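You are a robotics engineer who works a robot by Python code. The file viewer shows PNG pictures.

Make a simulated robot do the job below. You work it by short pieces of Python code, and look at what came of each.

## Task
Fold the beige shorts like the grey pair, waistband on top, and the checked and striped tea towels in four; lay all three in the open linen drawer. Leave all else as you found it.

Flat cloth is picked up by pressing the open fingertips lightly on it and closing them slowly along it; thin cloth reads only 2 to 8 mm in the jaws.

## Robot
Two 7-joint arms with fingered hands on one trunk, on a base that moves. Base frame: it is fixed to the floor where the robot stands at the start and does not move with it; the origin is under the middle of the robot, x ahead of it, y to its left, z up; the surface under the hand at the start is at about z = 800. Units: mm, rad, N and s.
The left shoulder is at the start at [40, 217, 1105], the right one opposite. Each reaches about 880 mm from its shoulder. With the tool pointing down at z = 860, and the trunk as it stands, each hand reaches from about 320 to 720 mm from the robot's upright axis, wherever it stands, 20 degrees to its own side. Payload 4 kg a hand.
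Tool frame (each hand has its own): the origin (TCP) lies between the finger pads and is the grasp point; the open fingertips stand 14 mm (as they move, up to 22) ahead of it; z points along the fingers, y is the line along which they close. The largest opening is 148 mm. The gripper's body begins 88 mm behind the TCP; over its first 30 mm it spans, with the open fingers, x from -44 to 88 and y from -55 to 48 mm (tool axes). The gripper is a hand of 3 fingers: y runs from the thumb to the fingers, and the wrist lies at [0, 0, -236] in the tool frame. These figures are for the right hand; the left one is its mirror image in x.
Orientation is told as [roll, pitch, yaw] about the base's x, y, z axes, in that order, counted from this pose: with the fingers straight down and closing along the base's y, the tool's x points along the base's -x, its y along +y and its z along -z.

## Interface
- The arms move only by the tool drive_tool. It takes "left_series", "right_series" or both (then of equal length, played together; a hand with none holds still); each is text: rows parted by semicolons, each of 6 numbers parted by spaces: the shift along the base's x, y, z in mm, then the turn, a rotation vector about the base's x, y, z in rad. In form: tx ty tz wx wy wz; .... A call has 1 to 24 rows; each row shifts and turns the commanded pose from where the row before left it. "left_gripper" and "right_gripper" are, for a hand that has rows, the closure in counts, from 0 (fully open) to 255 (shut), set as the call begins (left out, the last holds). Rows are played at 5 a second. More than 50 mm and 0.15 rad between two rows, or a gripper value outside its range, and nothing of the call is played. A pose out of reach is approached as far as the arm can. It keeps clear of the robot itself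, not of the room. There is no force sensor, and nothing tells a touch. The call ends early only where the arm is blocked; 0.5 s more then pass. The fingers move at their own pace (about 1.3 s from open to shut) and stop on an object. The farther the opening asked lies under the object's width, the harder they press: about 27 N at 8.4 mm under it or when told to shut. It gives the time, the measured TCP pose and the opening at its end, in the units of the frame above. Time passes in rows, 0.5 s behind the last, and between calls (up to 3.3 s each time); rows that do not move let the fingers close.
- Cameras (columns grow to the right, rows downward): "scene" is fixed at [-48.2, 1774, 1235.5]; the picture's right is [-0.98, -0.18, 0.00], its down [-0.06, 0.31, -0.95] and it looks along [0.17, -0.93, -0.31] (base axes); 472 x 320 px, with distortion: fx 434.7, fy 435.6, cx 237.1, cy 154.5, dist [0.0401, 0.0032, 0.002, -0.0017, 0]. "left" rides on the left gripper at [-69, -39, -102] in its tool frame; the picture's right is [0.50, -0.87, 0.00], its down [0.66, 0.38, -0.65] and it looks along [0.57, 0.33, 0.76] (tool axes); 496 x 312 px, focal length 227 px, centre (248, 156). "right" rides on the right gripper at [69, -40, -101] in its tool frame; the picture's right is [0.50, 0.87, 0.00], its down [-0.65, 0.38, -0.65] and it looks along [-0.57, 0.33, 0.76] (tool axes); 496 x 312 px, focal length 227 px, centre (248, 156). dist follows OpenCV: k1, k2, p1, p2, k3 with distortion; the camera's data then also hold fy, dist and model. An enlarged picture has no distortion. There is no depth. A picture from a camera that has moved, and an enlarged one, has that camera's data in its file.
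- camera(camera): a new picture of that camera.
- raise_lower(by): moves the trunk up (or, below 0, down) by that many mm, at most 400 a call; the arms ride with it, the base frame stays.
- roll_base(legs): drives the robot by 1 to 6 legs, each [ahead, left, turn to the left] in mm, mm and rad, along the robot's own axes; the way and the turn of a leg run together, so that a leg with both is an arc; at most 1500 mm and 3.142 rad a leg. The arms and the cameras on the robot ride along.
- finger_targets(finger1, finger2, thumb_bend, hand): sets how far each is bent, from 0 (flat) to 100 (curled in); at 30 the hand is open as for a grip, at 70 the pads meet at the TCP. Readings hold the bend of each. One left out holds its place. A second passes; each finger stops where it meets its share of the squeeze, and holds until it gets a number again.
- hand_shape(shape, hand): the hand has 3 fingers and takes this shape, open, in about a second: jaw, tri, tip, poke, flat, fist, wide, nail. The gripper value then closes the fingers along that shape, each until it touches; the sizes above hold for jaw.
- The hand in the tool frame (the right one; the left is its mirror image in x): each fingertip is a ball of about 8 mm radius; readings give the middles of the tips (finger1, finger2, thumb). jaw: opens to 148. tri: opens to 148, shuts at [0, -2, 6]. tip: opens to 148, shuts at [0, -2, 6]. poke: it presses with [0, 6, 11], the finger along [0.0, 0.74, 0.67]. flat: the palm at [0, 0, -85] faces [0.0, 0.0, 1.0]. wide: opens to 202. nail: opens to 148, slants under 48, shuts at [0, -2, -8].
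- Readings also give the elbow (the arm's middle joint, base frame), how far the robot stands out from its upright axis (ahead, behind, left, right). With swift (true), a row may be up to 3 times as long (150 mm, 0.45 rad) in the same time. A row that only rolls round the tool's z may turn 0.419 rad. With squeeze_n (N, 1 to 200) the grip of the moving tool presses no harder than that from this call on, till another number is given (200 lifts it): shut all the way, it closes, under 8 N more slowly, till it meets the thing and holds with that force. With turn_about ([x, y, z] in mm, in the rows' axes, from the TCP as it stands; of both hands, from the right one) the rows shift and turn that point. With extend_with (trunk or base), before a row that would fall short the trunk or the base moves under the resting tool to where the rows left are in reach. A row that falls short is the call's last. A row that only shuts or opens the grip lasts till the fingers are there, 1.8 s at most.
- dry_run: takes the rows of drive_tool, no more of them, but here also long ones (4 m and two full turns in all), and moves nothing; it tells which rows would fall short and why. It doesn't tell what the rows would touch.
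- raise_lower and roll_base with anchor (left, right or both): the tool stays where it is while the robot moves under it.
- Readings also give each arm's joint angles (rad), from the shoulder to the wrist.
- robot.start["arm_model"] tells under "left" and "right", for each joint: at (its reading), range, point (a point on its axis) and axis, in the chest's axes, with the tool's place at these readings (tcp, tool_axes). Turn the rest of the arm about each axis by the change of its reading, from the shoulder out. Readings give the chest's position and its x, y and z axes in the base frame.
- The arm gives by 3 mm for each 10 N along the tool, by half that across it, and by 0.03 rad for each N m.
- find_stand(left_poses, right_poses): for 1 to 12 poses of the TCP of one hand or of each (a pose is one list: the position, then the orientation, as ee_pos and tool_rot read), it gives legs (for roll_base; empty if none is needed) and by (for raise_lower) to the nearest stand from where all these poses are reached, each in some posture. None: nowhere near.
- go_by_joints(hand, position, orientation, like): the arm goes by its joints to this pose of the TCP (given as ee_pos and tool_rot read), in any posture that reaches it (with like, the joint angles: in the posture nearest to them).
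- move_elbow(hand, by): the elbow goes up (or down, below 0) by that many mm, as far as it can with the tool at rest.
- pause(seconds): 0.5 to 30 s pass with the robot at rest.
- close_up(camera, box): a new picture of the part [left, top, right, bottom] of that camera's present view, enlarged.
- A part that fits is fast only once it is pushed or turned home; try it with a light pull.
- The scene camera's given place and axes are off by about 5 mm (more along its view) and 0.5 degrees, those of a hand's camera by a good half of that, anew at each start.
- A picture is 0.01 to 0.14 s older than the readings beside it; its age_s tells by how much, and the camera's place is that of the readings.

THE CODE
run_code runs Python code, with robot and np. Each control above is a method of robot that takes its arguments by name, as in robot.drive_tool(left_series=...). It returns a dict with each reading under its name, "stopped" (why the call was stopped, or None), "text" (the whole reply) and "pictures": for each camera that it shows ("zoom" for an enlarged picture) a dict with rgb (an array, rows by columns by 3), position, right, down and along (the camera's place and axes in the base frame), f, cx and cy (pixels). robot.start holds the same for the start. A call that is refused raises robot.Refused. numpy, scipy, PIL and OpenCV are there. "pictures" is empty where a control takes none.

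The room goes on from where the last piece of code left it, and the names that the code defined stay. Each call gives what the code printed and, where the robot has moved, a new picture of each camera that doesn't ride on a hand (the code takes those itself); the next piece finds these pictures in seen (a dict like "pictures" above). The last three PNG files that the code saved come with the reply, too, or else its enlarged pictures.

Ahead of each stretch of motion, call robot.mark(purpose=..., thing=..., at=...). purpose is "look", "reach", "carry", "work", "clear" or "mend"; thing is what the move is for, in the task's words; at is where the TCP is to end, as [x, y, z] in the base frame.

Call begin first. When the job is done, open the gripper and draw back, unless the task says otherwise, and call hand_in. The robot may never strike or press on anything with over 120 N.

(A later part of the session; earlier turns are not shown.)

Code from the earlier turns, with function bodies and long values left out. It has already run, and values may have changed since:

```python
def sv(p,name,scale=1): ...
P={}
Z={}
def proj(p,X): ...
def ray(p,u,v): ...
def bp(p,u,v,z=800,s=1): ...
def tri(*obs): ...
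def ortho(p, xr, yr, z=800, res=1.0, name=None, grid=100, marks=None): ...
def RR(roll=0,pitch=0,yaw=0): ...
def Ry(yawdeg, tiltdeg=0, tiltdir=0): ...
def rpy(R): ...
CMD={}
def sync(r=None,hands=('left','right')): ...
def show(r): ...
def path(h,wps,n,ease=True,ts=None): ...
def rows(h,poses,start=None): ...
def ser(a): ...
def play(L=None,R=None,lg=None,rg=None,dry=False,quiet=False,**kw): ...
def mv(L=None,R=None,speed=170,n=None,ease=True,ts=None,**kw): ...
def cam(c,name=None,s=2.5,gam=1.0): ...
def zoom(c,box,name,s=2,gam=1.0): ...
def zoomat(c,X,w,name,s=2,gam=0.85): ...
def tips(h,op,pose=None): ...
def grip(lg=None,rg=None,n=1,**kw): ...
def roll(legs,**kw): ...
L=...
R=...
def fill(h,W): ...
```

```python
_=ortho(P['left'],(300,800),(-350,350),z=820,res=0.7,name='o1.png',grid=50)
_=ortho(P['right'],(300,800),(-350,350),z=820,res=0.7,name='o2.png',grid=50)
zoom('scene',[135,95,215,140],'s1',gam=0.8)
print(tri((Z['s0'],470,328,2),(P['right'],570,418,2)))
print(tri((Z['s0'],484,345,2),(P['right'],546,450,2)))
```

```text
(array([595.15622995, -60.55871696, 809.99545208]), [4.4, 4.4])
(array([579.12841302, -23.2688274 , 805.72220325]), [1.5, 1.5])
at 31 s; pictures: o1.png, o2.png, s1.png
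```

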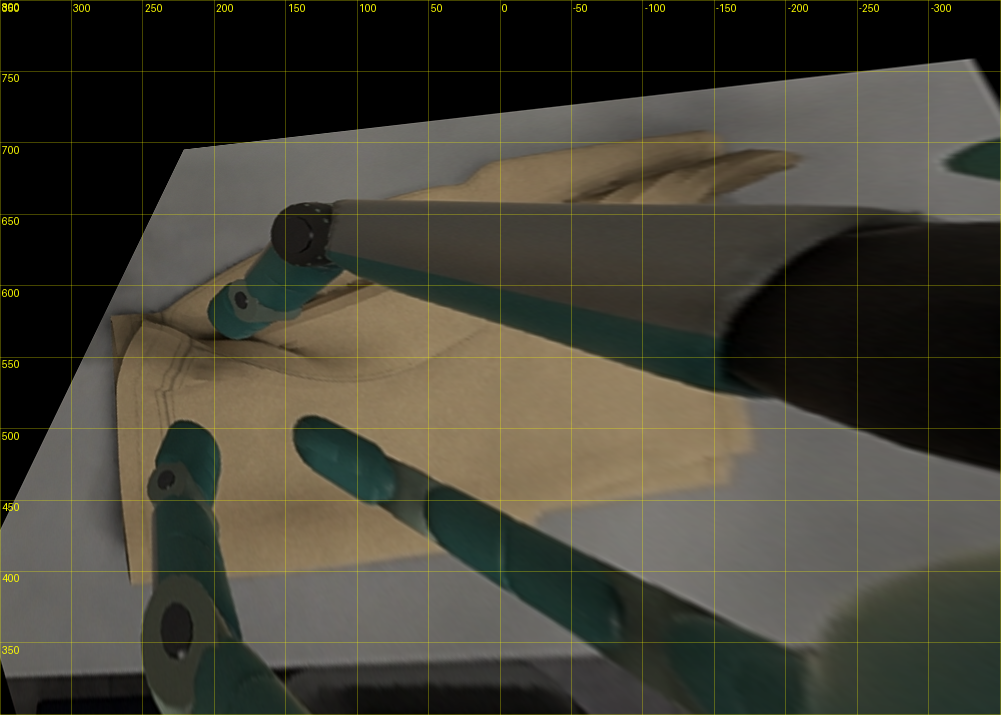

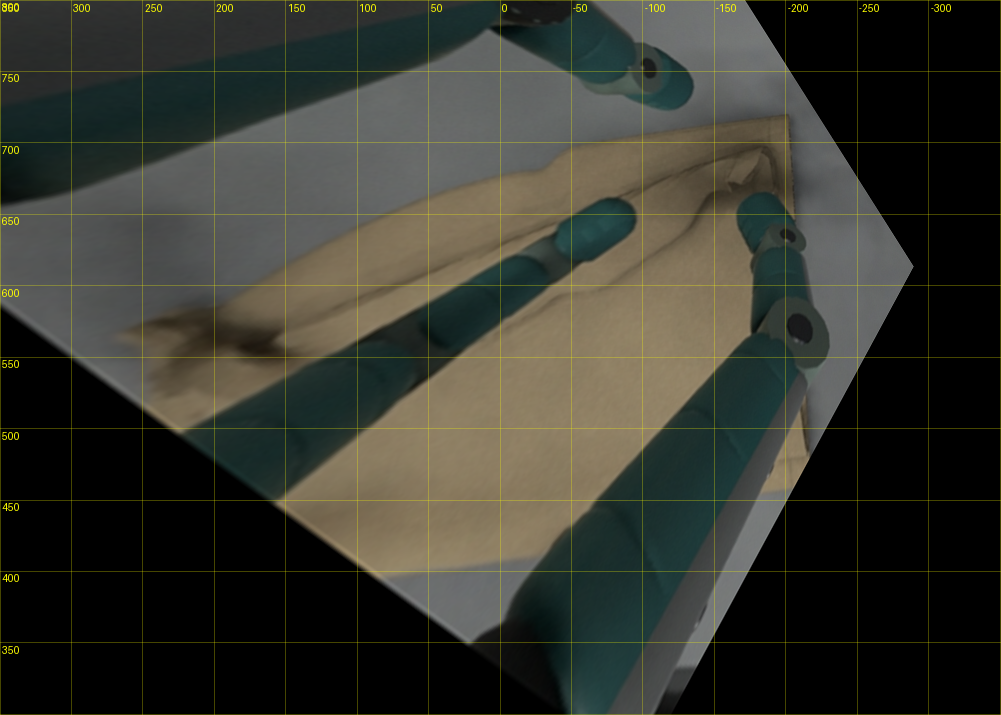

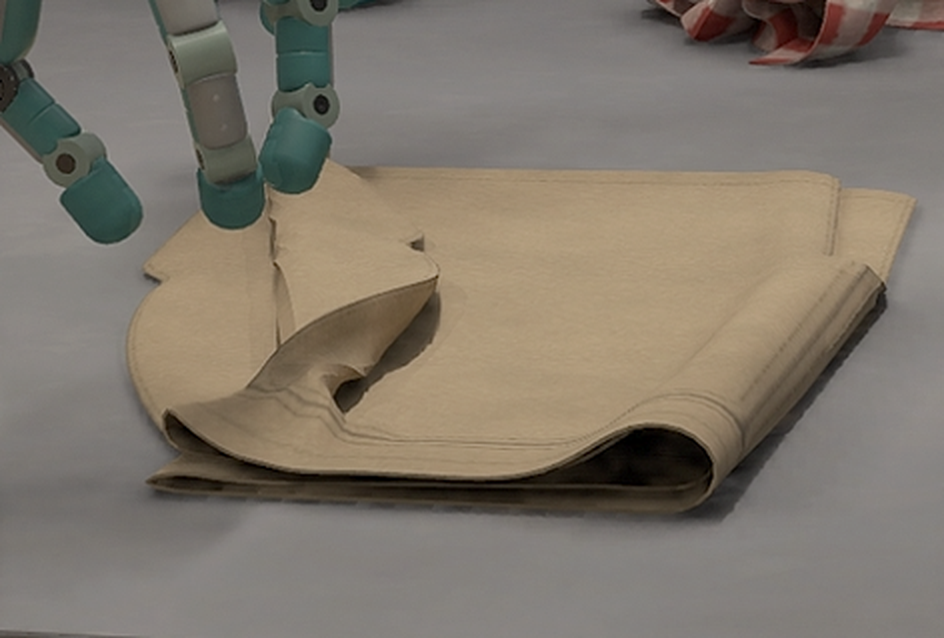

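```python
robot.mark(purpose='mend',thing='beige shorts',at=[660,20,828])
W=[((520,165,872),Ry(90)),((502,122,830),None),((540,118,826),None),((605,125,826),None),((636,70,827),None),((655,15,829),Ry(90,8,-20))]
mv(L=W,dry=True,n=24)
r=mv(L=W,speed=130,lg=232)
zoom('scene',[135,95,215,140],'s1',gam=0.8)
cam('left','left.png',2);cam('right','right.png',2)
```

```text
every row is in reach
left fingertips at the last pose, as now bent (base frame): [[642.0, 40.0, 821.0], [642.0, -14.0, 823.0], [692.0, 13.0, 827.0]]
t 36.0 stopped None base [15.8, -28.8, -0.0] chest z 1103.9
  left [654.9, 11.9, 831.1] [-0.13, 0.047, 1.566] open 13.6 cmd [655.  15. 829.] elb [416.8, 216.2, 1054.7] q [1.405, 0.161, -1.347, 1.059, -2.473, 1.862, 0.276]
  right [692.2, -163.7, 892.6] [-0.177, 0.007, 1.602] open 57.6 cmd [ 690. -160.  895.] elb [415.4, -317.3, 1133.9] q [1.663, 0.284, -1.693, 0.997, -2.073, 1.681, 0.175]
at 36 s; pictures: scene, s1.png, left.png, right.png
```

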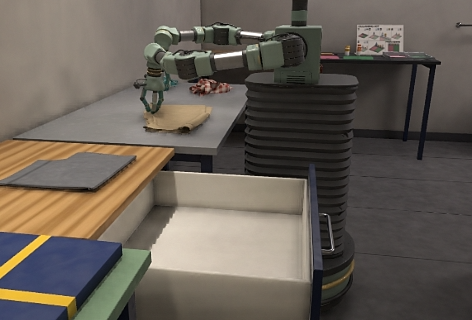

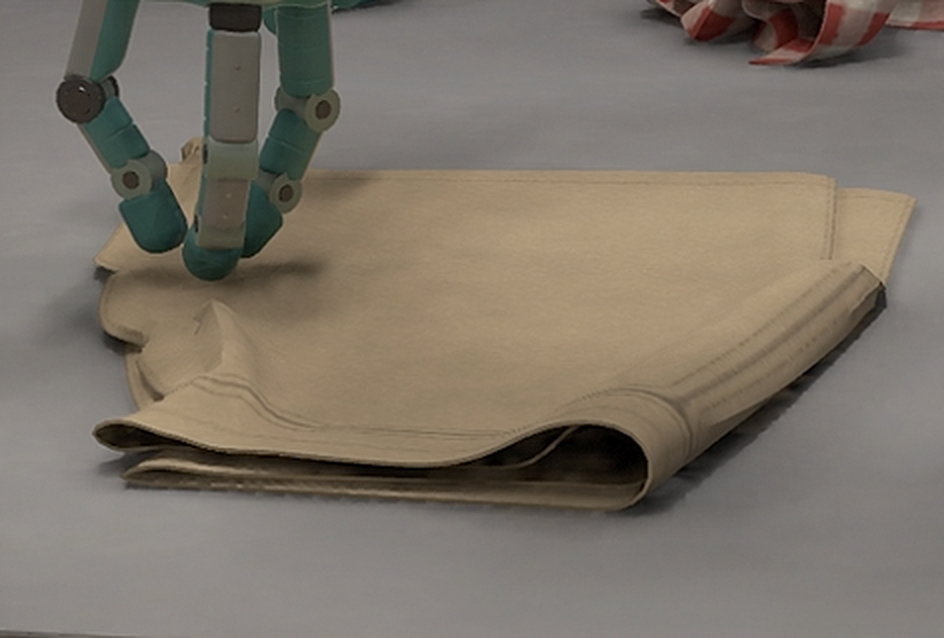

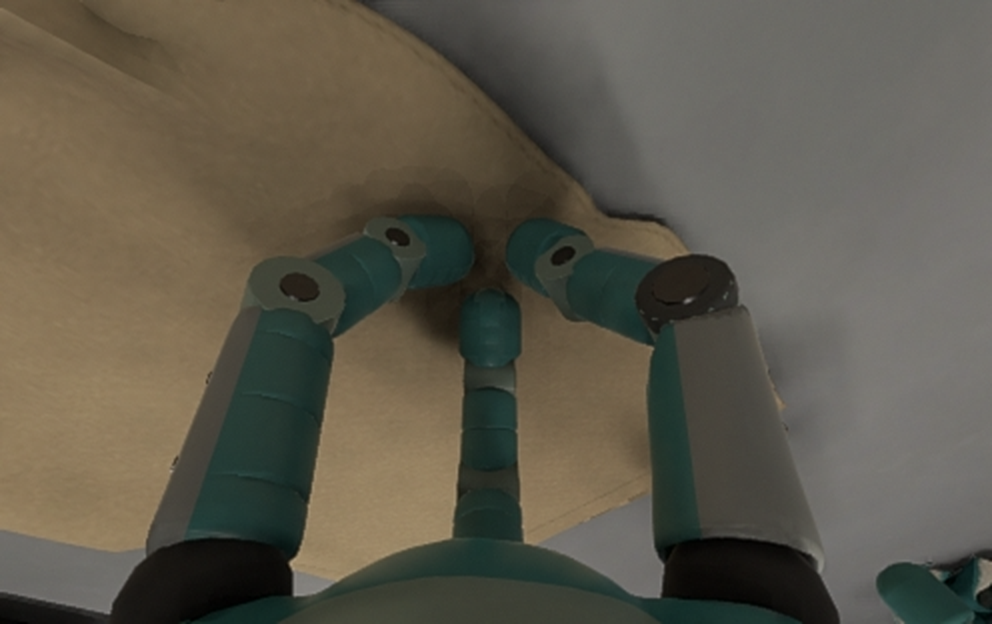

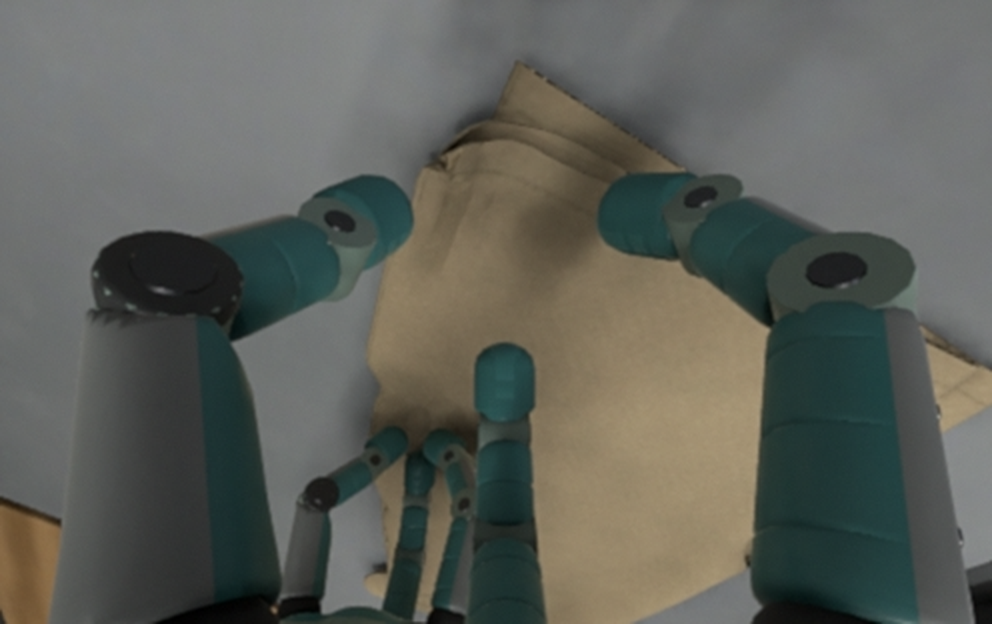

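```python
zoom('right',[180,10,340,120],'rz',gam=0.75)
_=ortho(P['right'],(300,800),(-350,350),z=808,res=0.7,name='o2.png',grid=50)
_=ortho(Z['s1'],(300,800),(-350,350),z=808,res=0.7,name='o3.png',grid=50)
```

```text
at 36 s; pictures: rz.png, o2.png, o3.png
```

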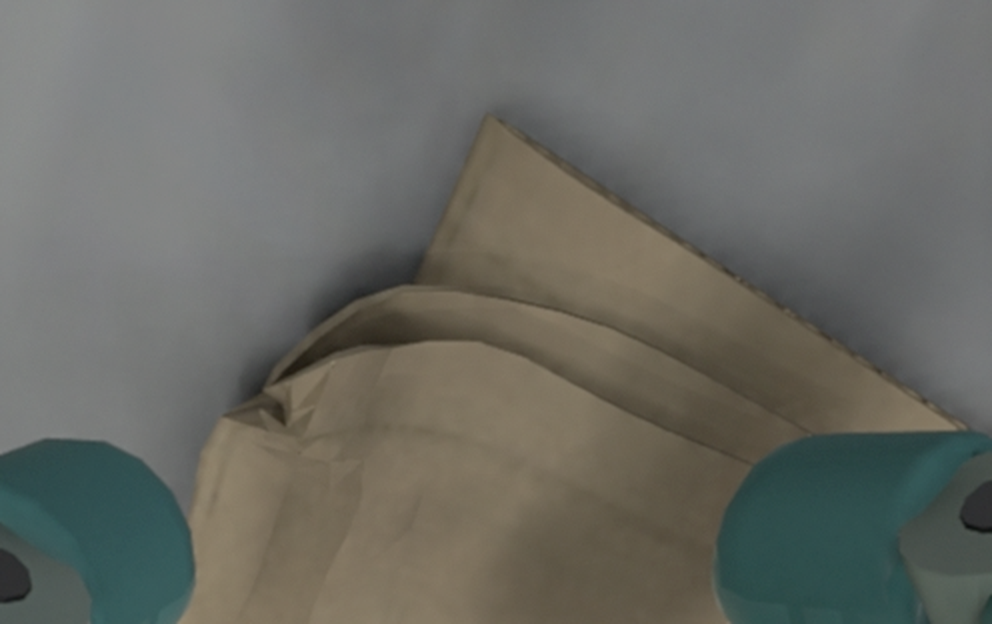

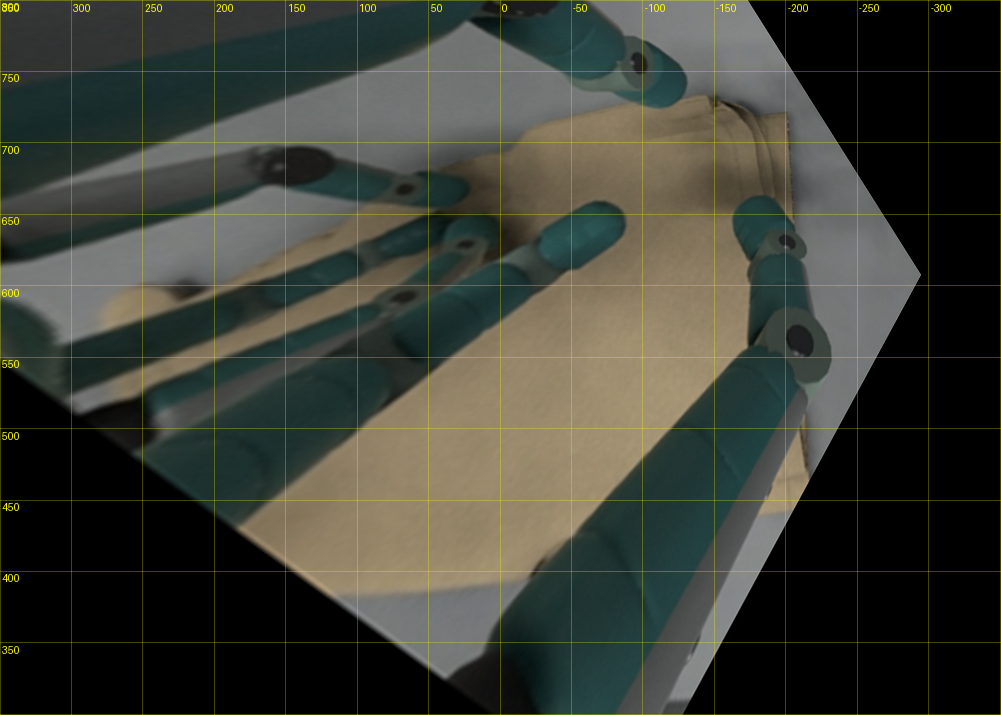

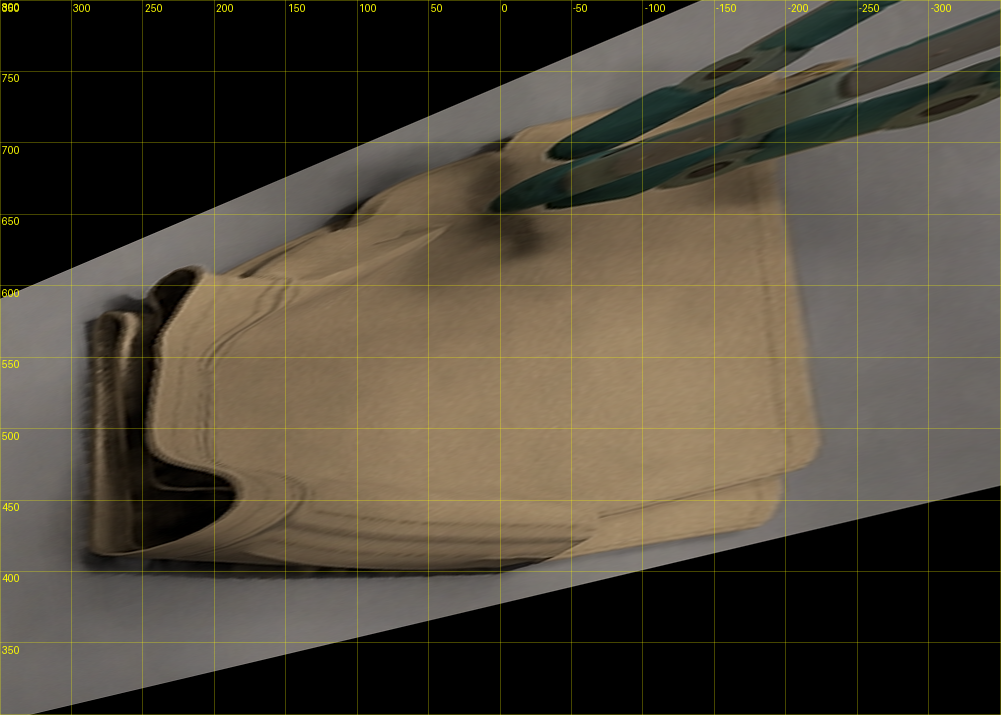

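```python
p=zoom('scene',[235,55,375,110],'tr',gam=0.7)
q=dict(p); q['rgb']=np.clip(np.asarray(p['rgb'])*2.0,0,255)
_=ortho(q,(-300,350),(-400,350),z=972,res=1,name='o1.png',grid=50)
p=cam('left'); 
q=dict(p); q['rgb']=np.clip(np.asarray(p['rgb'])*2.0,0,255)
```

```text
at 36 s; pictures: tr.png, o1.png
```

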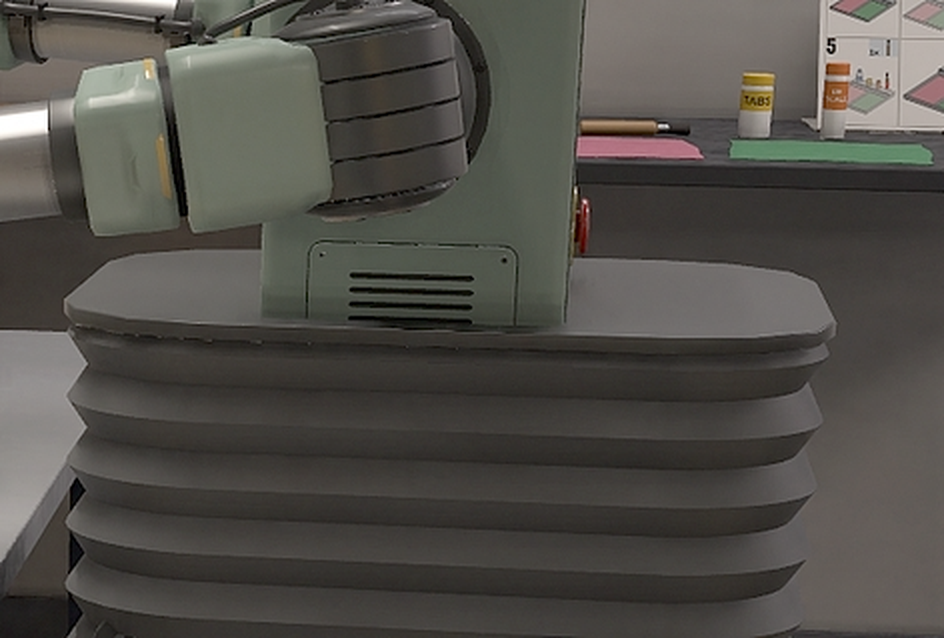

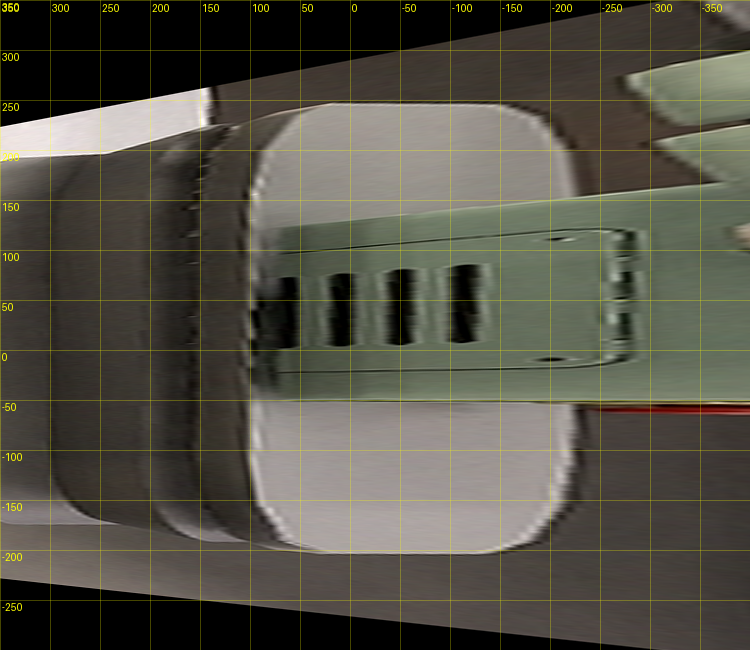

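```python
robot.mark(purpose='reach',thing='beige shorts',at=[430,-5,872])
WL=[((630,15,868),Ry(98,5,0)),((520,10,885),Ry(128)),((430,-5,872),Ry(150))]
WR=[((670,-150,893),Ry(125,6,0)),((650,-125,888),Ry(170,3,0)),((640,-90,882),Ry(210))]
mv(L=WL,R=WR,dry=True,n=20)
```

```text
every row is in reach
left fingertips at the last pose, as now bent (base frame): [[416.0, -7.0, 866.0], [438.0, -19.0, 866.0], [438.0, 6.0, 866.0]]
right fingertips at the last pose, as now bent (base frame): [[676.0, -90.0, 876.0], [623.0, -121.0, 876.0], [623.0, -59.0, 875.0]]
at 36 s; pictures: scene
```

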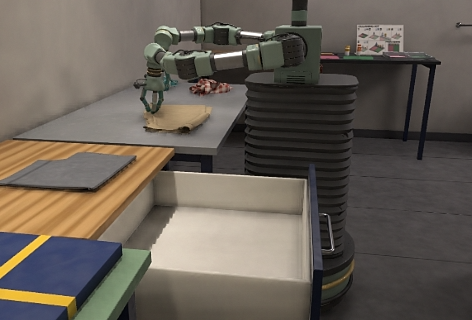

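```python
r=mv(L=WL,R=WR,lg=91,rg=91)
r=roll([[0,0,0.52]],anchor='both')
r=mv(R=[((664,8,872),Ry(210))],speed=150)
zoom('scene',[135,85,225,140],'s1',gam=0.8)
cam('left','left.png',2);cam('right','right.png',2)
```

```text
t 40.5 stopped None base [15.8, -28.8, -0.0] chest z 1102.8
  left [429.8, -7.2, 872.8] [-0.002, -0.004, 2.617] open 94.4 cmd [430.  -5. 872.] elb [409.8, 265.2, 1054.8] q [1.412, 0.291, -1.347, 1.944, -2.461, 2.248, 1.866]
  right [640.2, -90.0, 881.7] [-0.001, -0.001, -2.623] open 94.2 cmd [640. -90. 882.] elb [420.0, -265.6, 1147.1] q [1.723, 0.131, -1.866, 0.949, -1.817, 1.723, -1.84]
t 45.3 stopped None base [12.0, -31.3, 0.521] chest z 1104.6
  left [430.8, -7.7, 871.1] [-0.003, -0.007, 2.625] open 94.4 cmd [430.8  -7.7 871.1] elb [301.0, 235.8, 1075.0] q [1.471, -0.274, -1.449, 1.48, -2.414, 2.121, 1.541]
  right [642.1, -88.0, 882.1] [-0.003, 0.005, -2.611] open 94.2 cmd [642.1 -88.  882.1] elb [495.9, -328.9, 1153.1] q [1.831, 0.965, -1.913, 1.632, -1.96, 1.717, -1.468]
t 47.3 stopped None base [12.0, -31.3, 0.521] chest z 1104.6
  left [430.8, -8.0, 871.0] [-0.003, -0.005, 2.625] open 94.4 cmd [430.8  -7.7 871.1] elb [304.1, 239.9, 1074.3] q [1.471, -0.276, -1.449, 1.48, -2.414, 2.121, 1.543]
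  right [663.0, 8.9, 869.7] [-0.001, 0.0, -2.622] open 94.2 cmd [664.   8. 872.] elb [519.6, -234.4, 1146.5] q [1.745, 0.702, -1.873, 1.372, -1.918, 1.693, -1.443]
at 47 s; pictures: scene, s1.png, left.png, right.png
```

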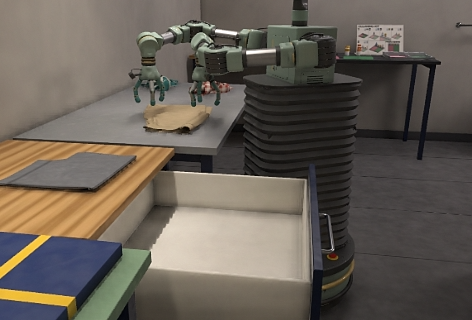

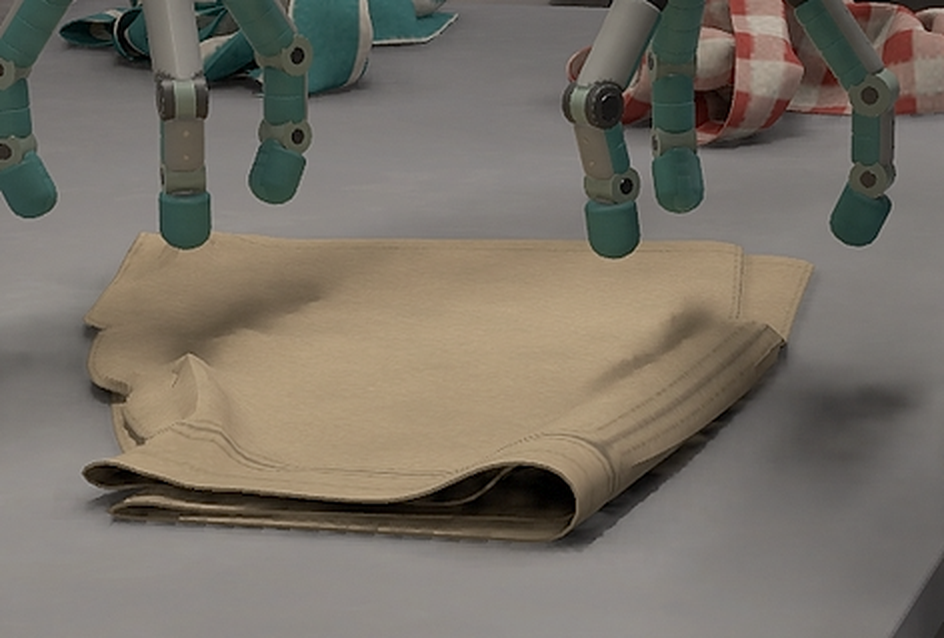

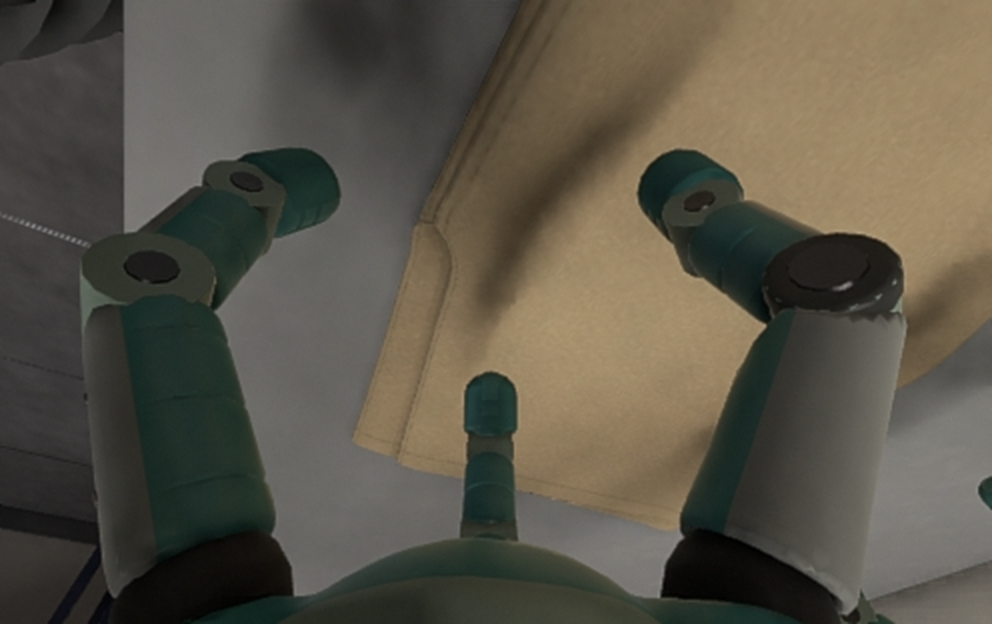

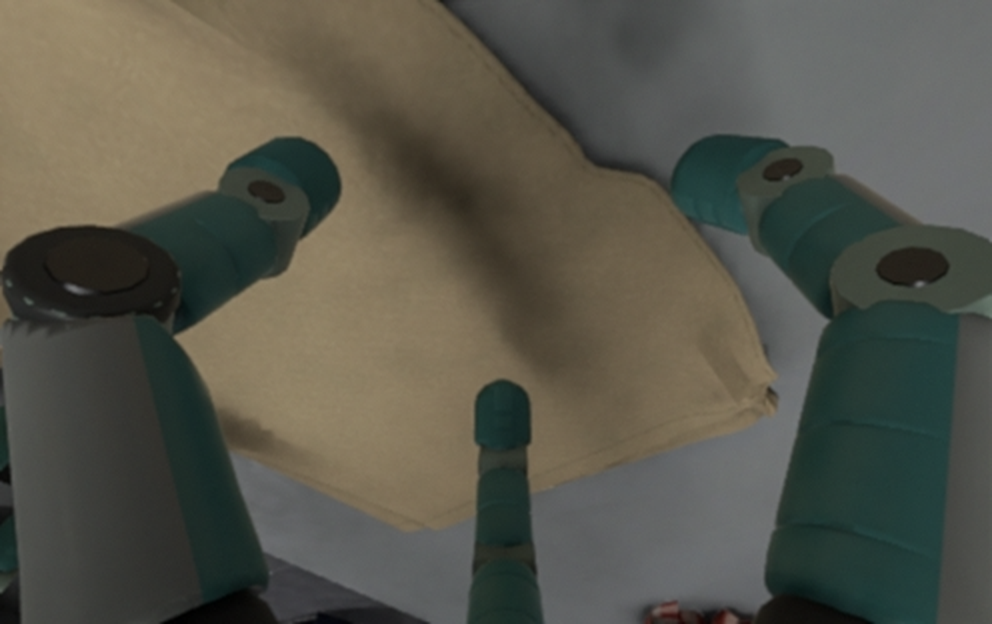

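```python
_=ortho(P['left'],(300,800),(-300,300),z=808,res=0.7,name='o1.png',grid=50,marks=tips('left',94))
_=ortho(P['right'],(300,800),(-300,300),z=808,res=0.7,name='o2.png',grid=50,marks=tips('right',94))
```

```text
at 47 s; pictures: o1.png, o2.png
```

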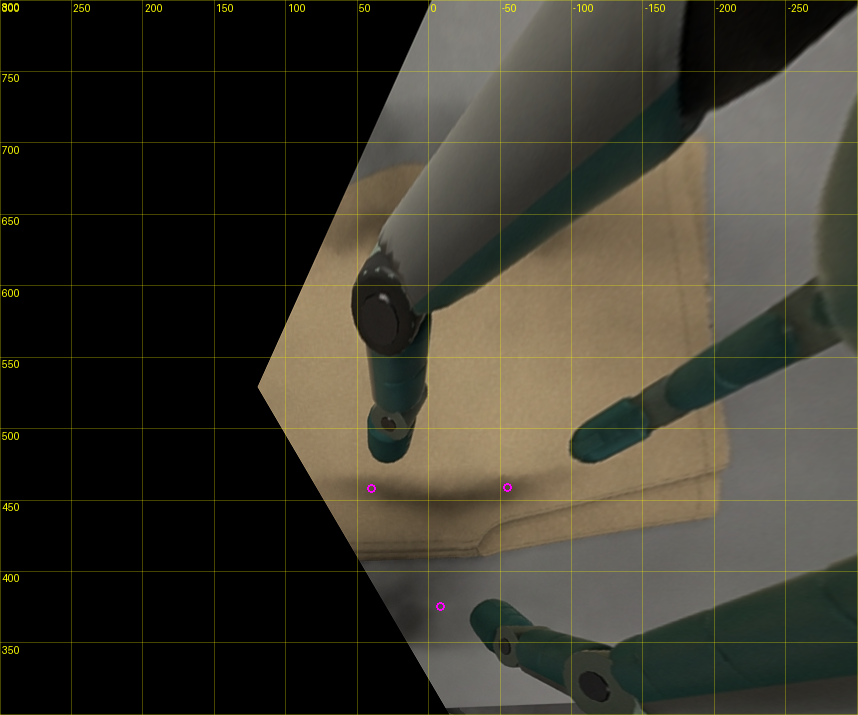

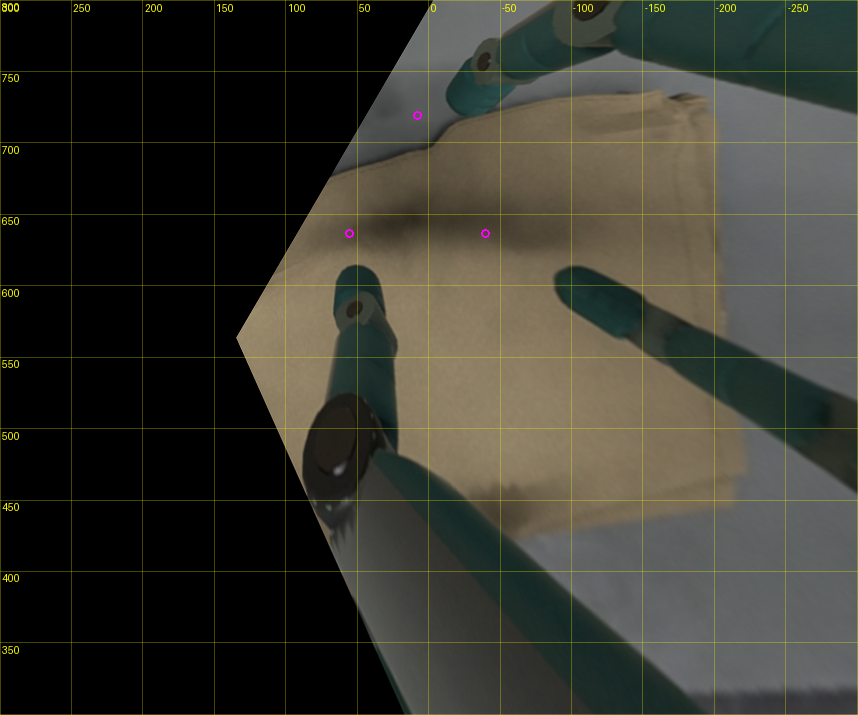

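```python
robot.mark(purpose='reach',thing='beige shorts',at=[432,-2,814])
r=mv(L=[((432,-2,830),Ry(152)),((432,-2,814),None)],R=[((666,9,830),Ry(212)),((666,9,815),None)],speed=90)
zoom('scene',[135,95,215,140],'s1',gam=0.8)
cam('left','left.png',2);cam('right','right.png',2)
```

```text
t 48.4 stopped None base [12.0, -31.3, 0.521] chest z 1104.9
  left [432.9, -2.8, 817.0] [-0.002, 0.011, 2.65] open 94.2 cmd [432.  -2. 814.] elb [293.9, 244.1, 1037.5] q [1.363, -0.25, -1.51, 1.482, -2.475, 2.032, 1.59]
  right [664.1, 10.6, 816.6] [0.001, -0.005, -2.588] open 94.1 cmd [666.   9. 815.] elb [524.9, -226.2, 1117.3] q [1.641, 0.679, -1.871, 1.33, -1.93, 1.599, -1.447]
at 48 s; pictures: scene, s1.png, left.png, right.png
```

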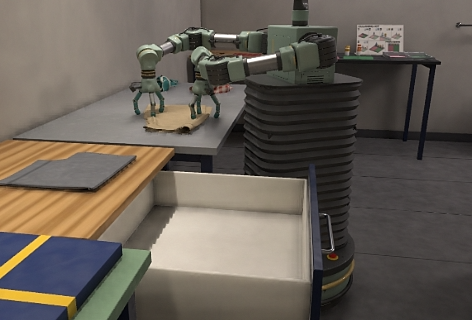

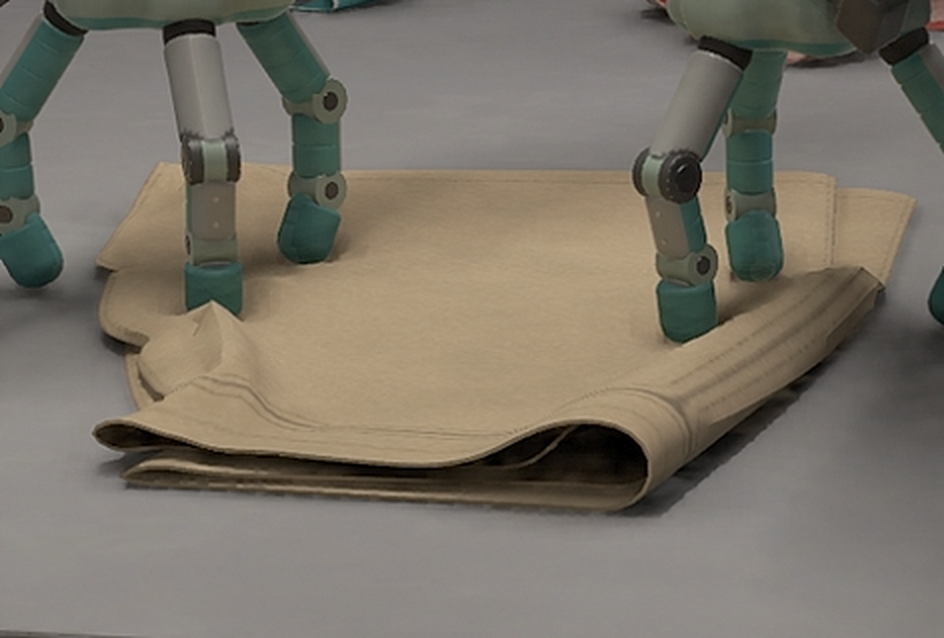

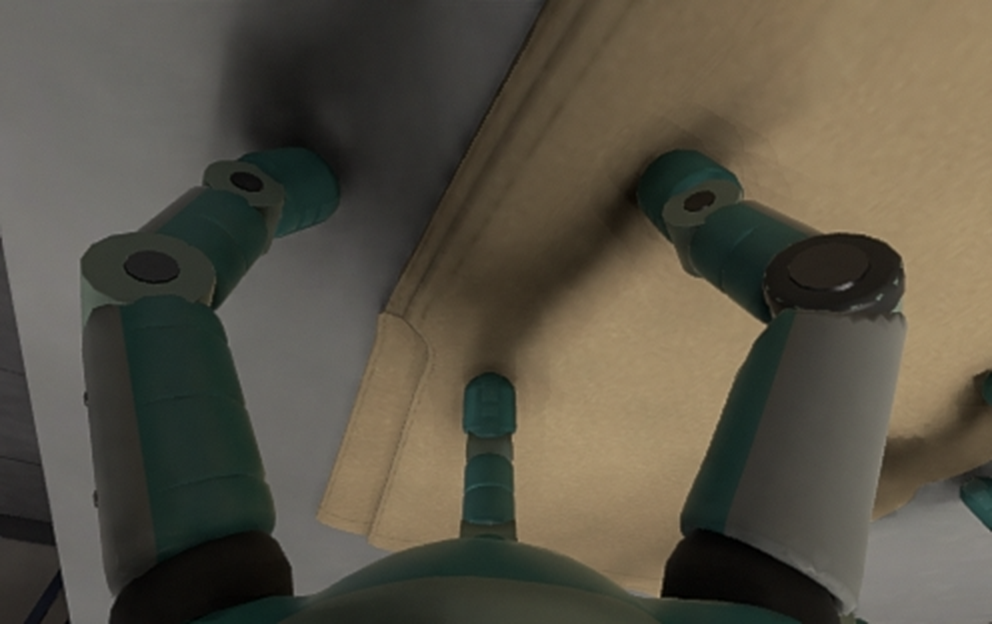

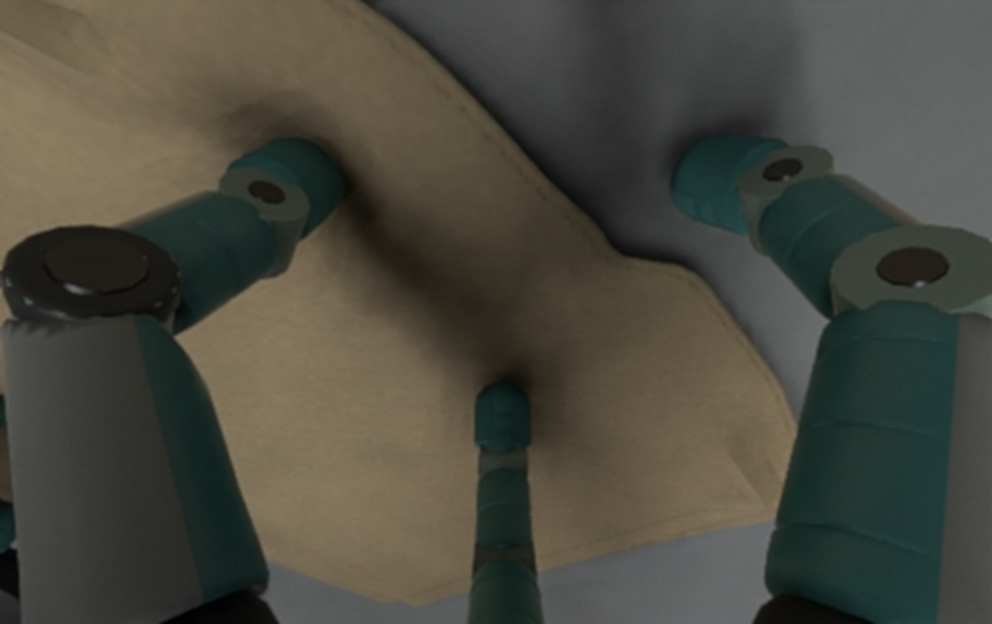

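```python
L=fill('left',[((437,-2,814),None),((441,-2,814),None),((442,-2,814),None)])
R=fill('right',[((661,9,815),None),((657,9,815),None),((656,9,815),None)])
r=play(L,R,lg=155,rg=155)
print(r['left_bend'],r['right_bend'])
zoom('scene',[135,95,215,140],'s1',gam=0.8)
cam('left','left.png',2);cam('right','right.png',2)
```

```text
t 49.6 stopped None base [12.0, -31.3, 0.521] chest z 1104.7
  left [442.0, -0.8, 817.0] [-0.005, 0.012, 2.65] open 55.2 cmd [442.  -2. 814.] elb [296.6, 240.8, 1035.6] q [1.368, -0.26, -1.51, 1.436, -2.468, 2.021, 1.564]
  right [655.3, 8.5, 816.9] [0.002, -0.003, -2.588] open 51.3 cmd [656.   9. 815.] elb [521.6, -230.5, 1119.3] q [1.644, 0.696, -1.869, 1.388, -1.943, 1.592, -1.403]
[60.0, 57.0, 54.0] [63.0, 61.0, 56.0]
at 50 s; pictures: scene, s1.png, left.png, right.png
```

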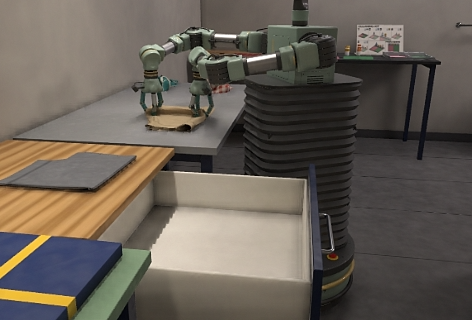

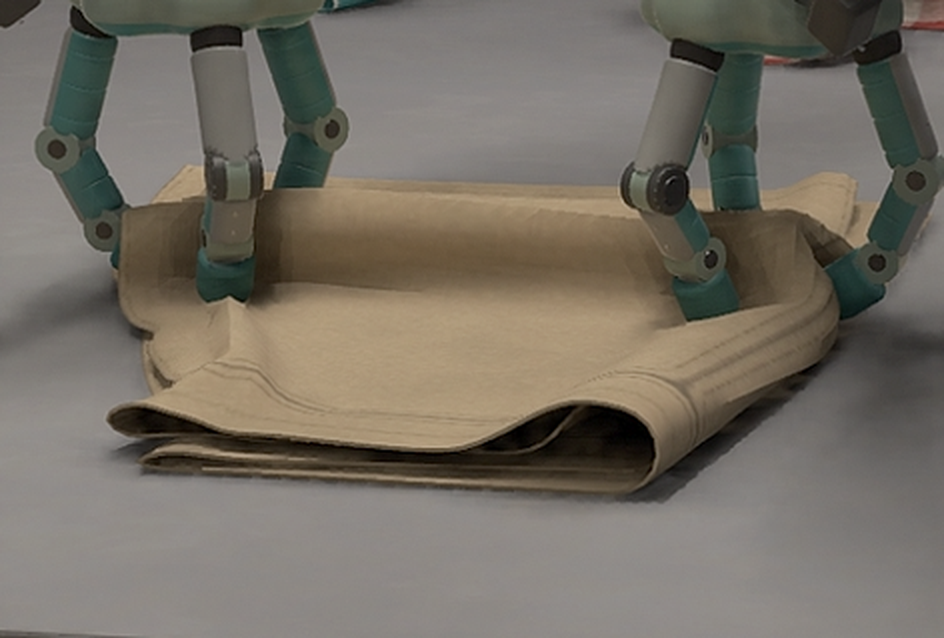

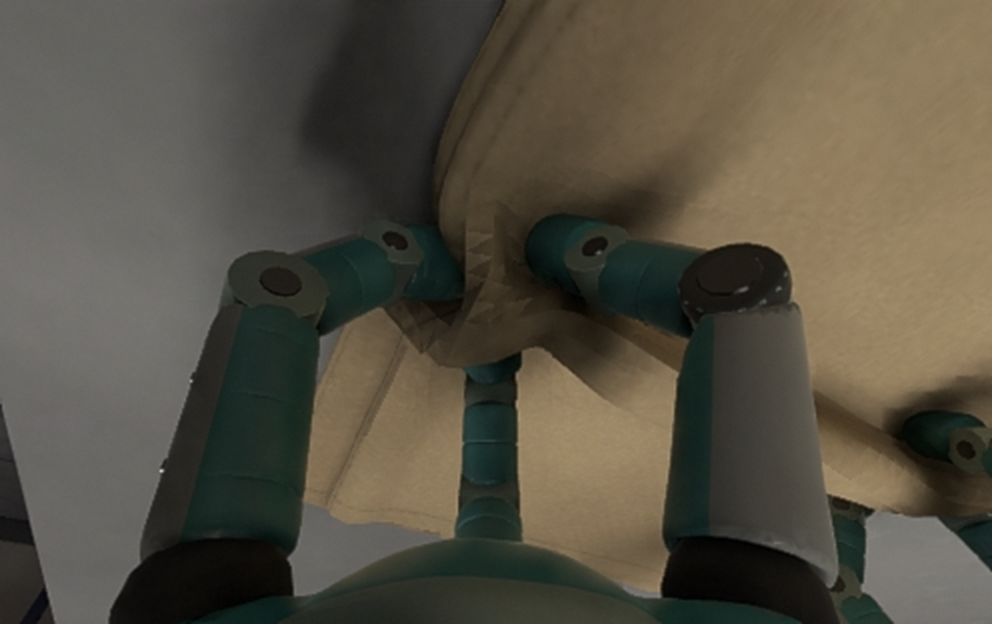

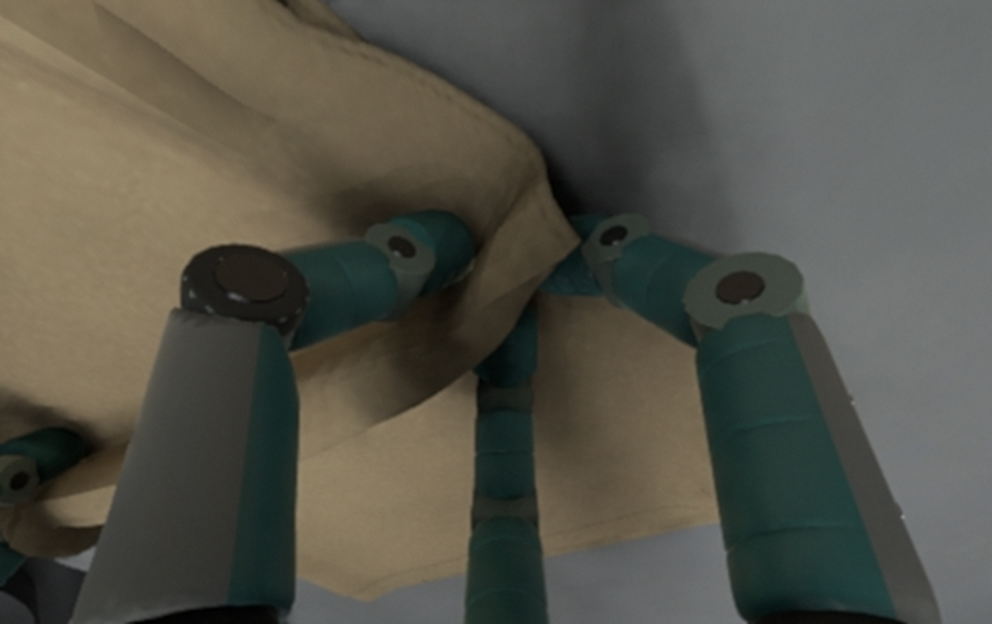

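```python
r=robot.finger_targets(finger2=70,thumb_bend=70,hand='left'); print(r['left_bend'],r['left_fingertips'],r['left_opening'])
r=robot.finger_targets(finger2=70,thumb_bend=70,hand='right'); print(r['right_bend'],r['right_fingertips'],r['right_opening'])
show(r); print(r['left_bend'])
zoom('scene',[135,95,215,140],'s1',gam=0.8)
cam('left','left.png',2);cam('right','right.png',2)
```

```text
[63.0, 66.0, 68.0] [[-18.3, 11.4, 6.4], [11.7, 7.2, 7.8], [0.5, -15.0, 8.3]] 16.4
[65.0, 67.0, 68.0] [[13.3, 8.9, 5.1], [-10.0, 6.3, 7.2], [-0.4, -14.5, 7.7]] 11.9
t 52.8 stopped None base [11.9, -31.3, 0.521] chest z 1103.4
  left [442.9, -0.8, 819.9] [-0.006, 0.018, 2.65] open 16.3 cmd [442.  -2. 814.] elb [297.9, 237.8, 1040.3] q [1.375, -0.264, -1.506, 1.431, -2.468, 2.023, 1.56]
  right [653.9, 10.5, 819.5] [-0.004, 0.001, -2.588] open 11.9 cmd [656.   9. 815.] elb [519.9, -230.8, 1119.8] q [1.646, 0.698, -1.866, 1.391, -1.941, 1.593, -1.403]
[63.0, 66.0, 69.0]
at 53 s; pictures: scene, s1.png, left.png, right.png
```

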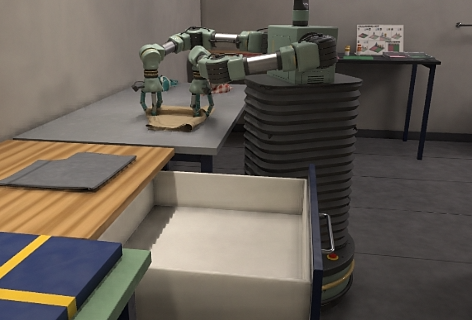

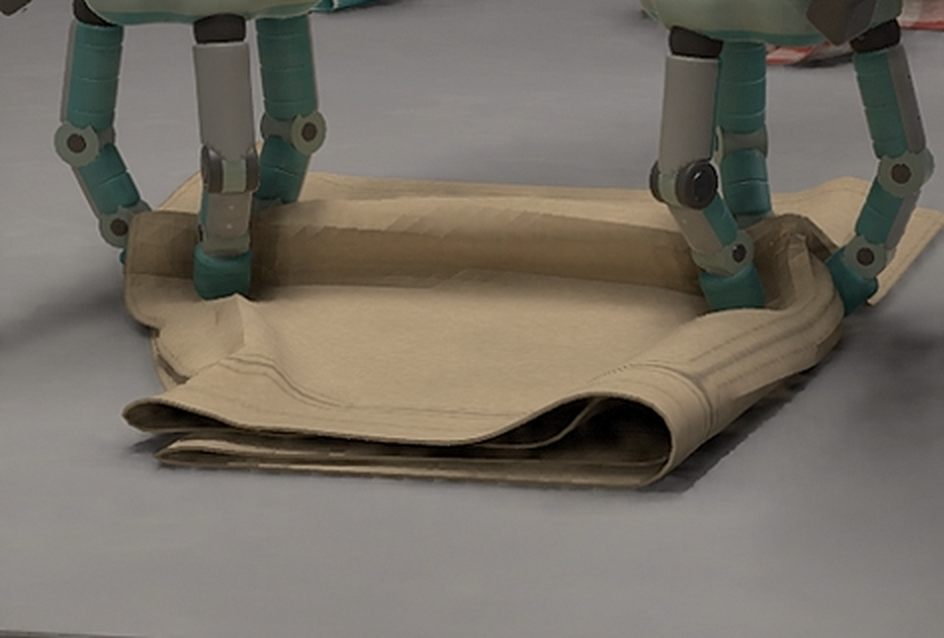

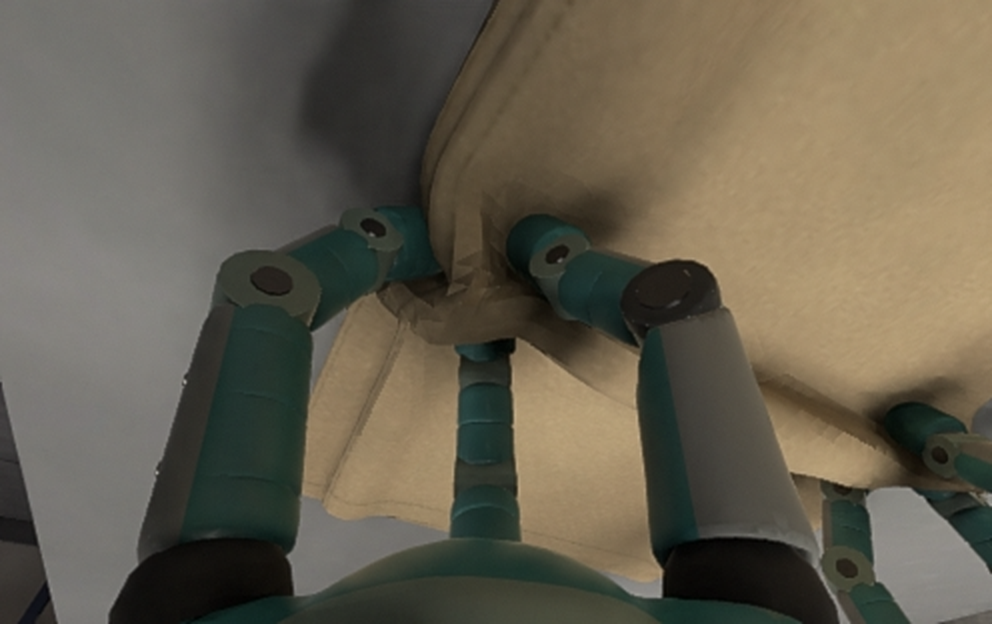

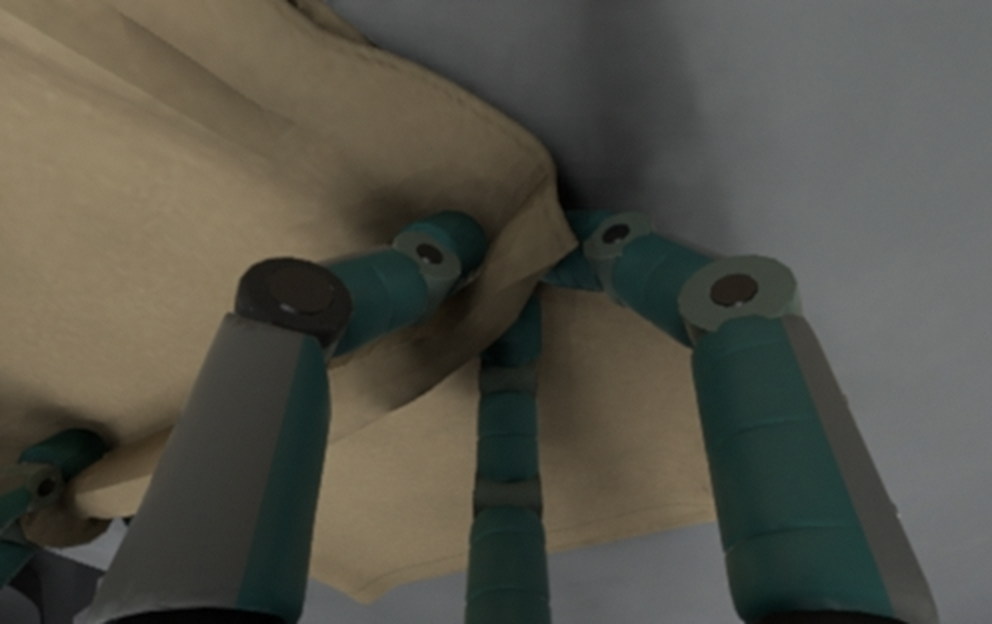

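```python
robot.mark(purpose='work',thing='beige shorts',at=[442,-2,910])
r=mv(L=[((442,-2,910),None)],R=[((656,9,910),None)],speed=80)
print(r['left_bend'],r['right_bend'])
zoom('scene',[125,75,235,145],'s1',gam=0.8)
cam('left','left.png',2);cam('right','right.png',2)
```

```text
t 54.5 stopped None base [11.9, -31.3, 0.521] chest z 1105.0
  left [444.2, -1.2, 909.6] [0.0, 0.007, 2.65] open 14.1 cmd [442.  -2. 910.] elb [301.3, 242.3, 1107.9] q [1.56, -0.271, -1.415, 1.433, -2.347, 2.131, 1.518]
  right [654.1, 11.2, 910.0] [0.002, -0.001, -2.587] open 11.7 cmd [656.   9. 910.] elb [515.7, -235.6, 1173.5] q [1.831, 0.698, -1.881, 1.401, -1.902, 1.765, -1.487]
[63.0, 67.0, 69.0] [65.0, 67.0, 69.0]
at 55 s; pictures: scene, s1.png, left.png, right.png
```

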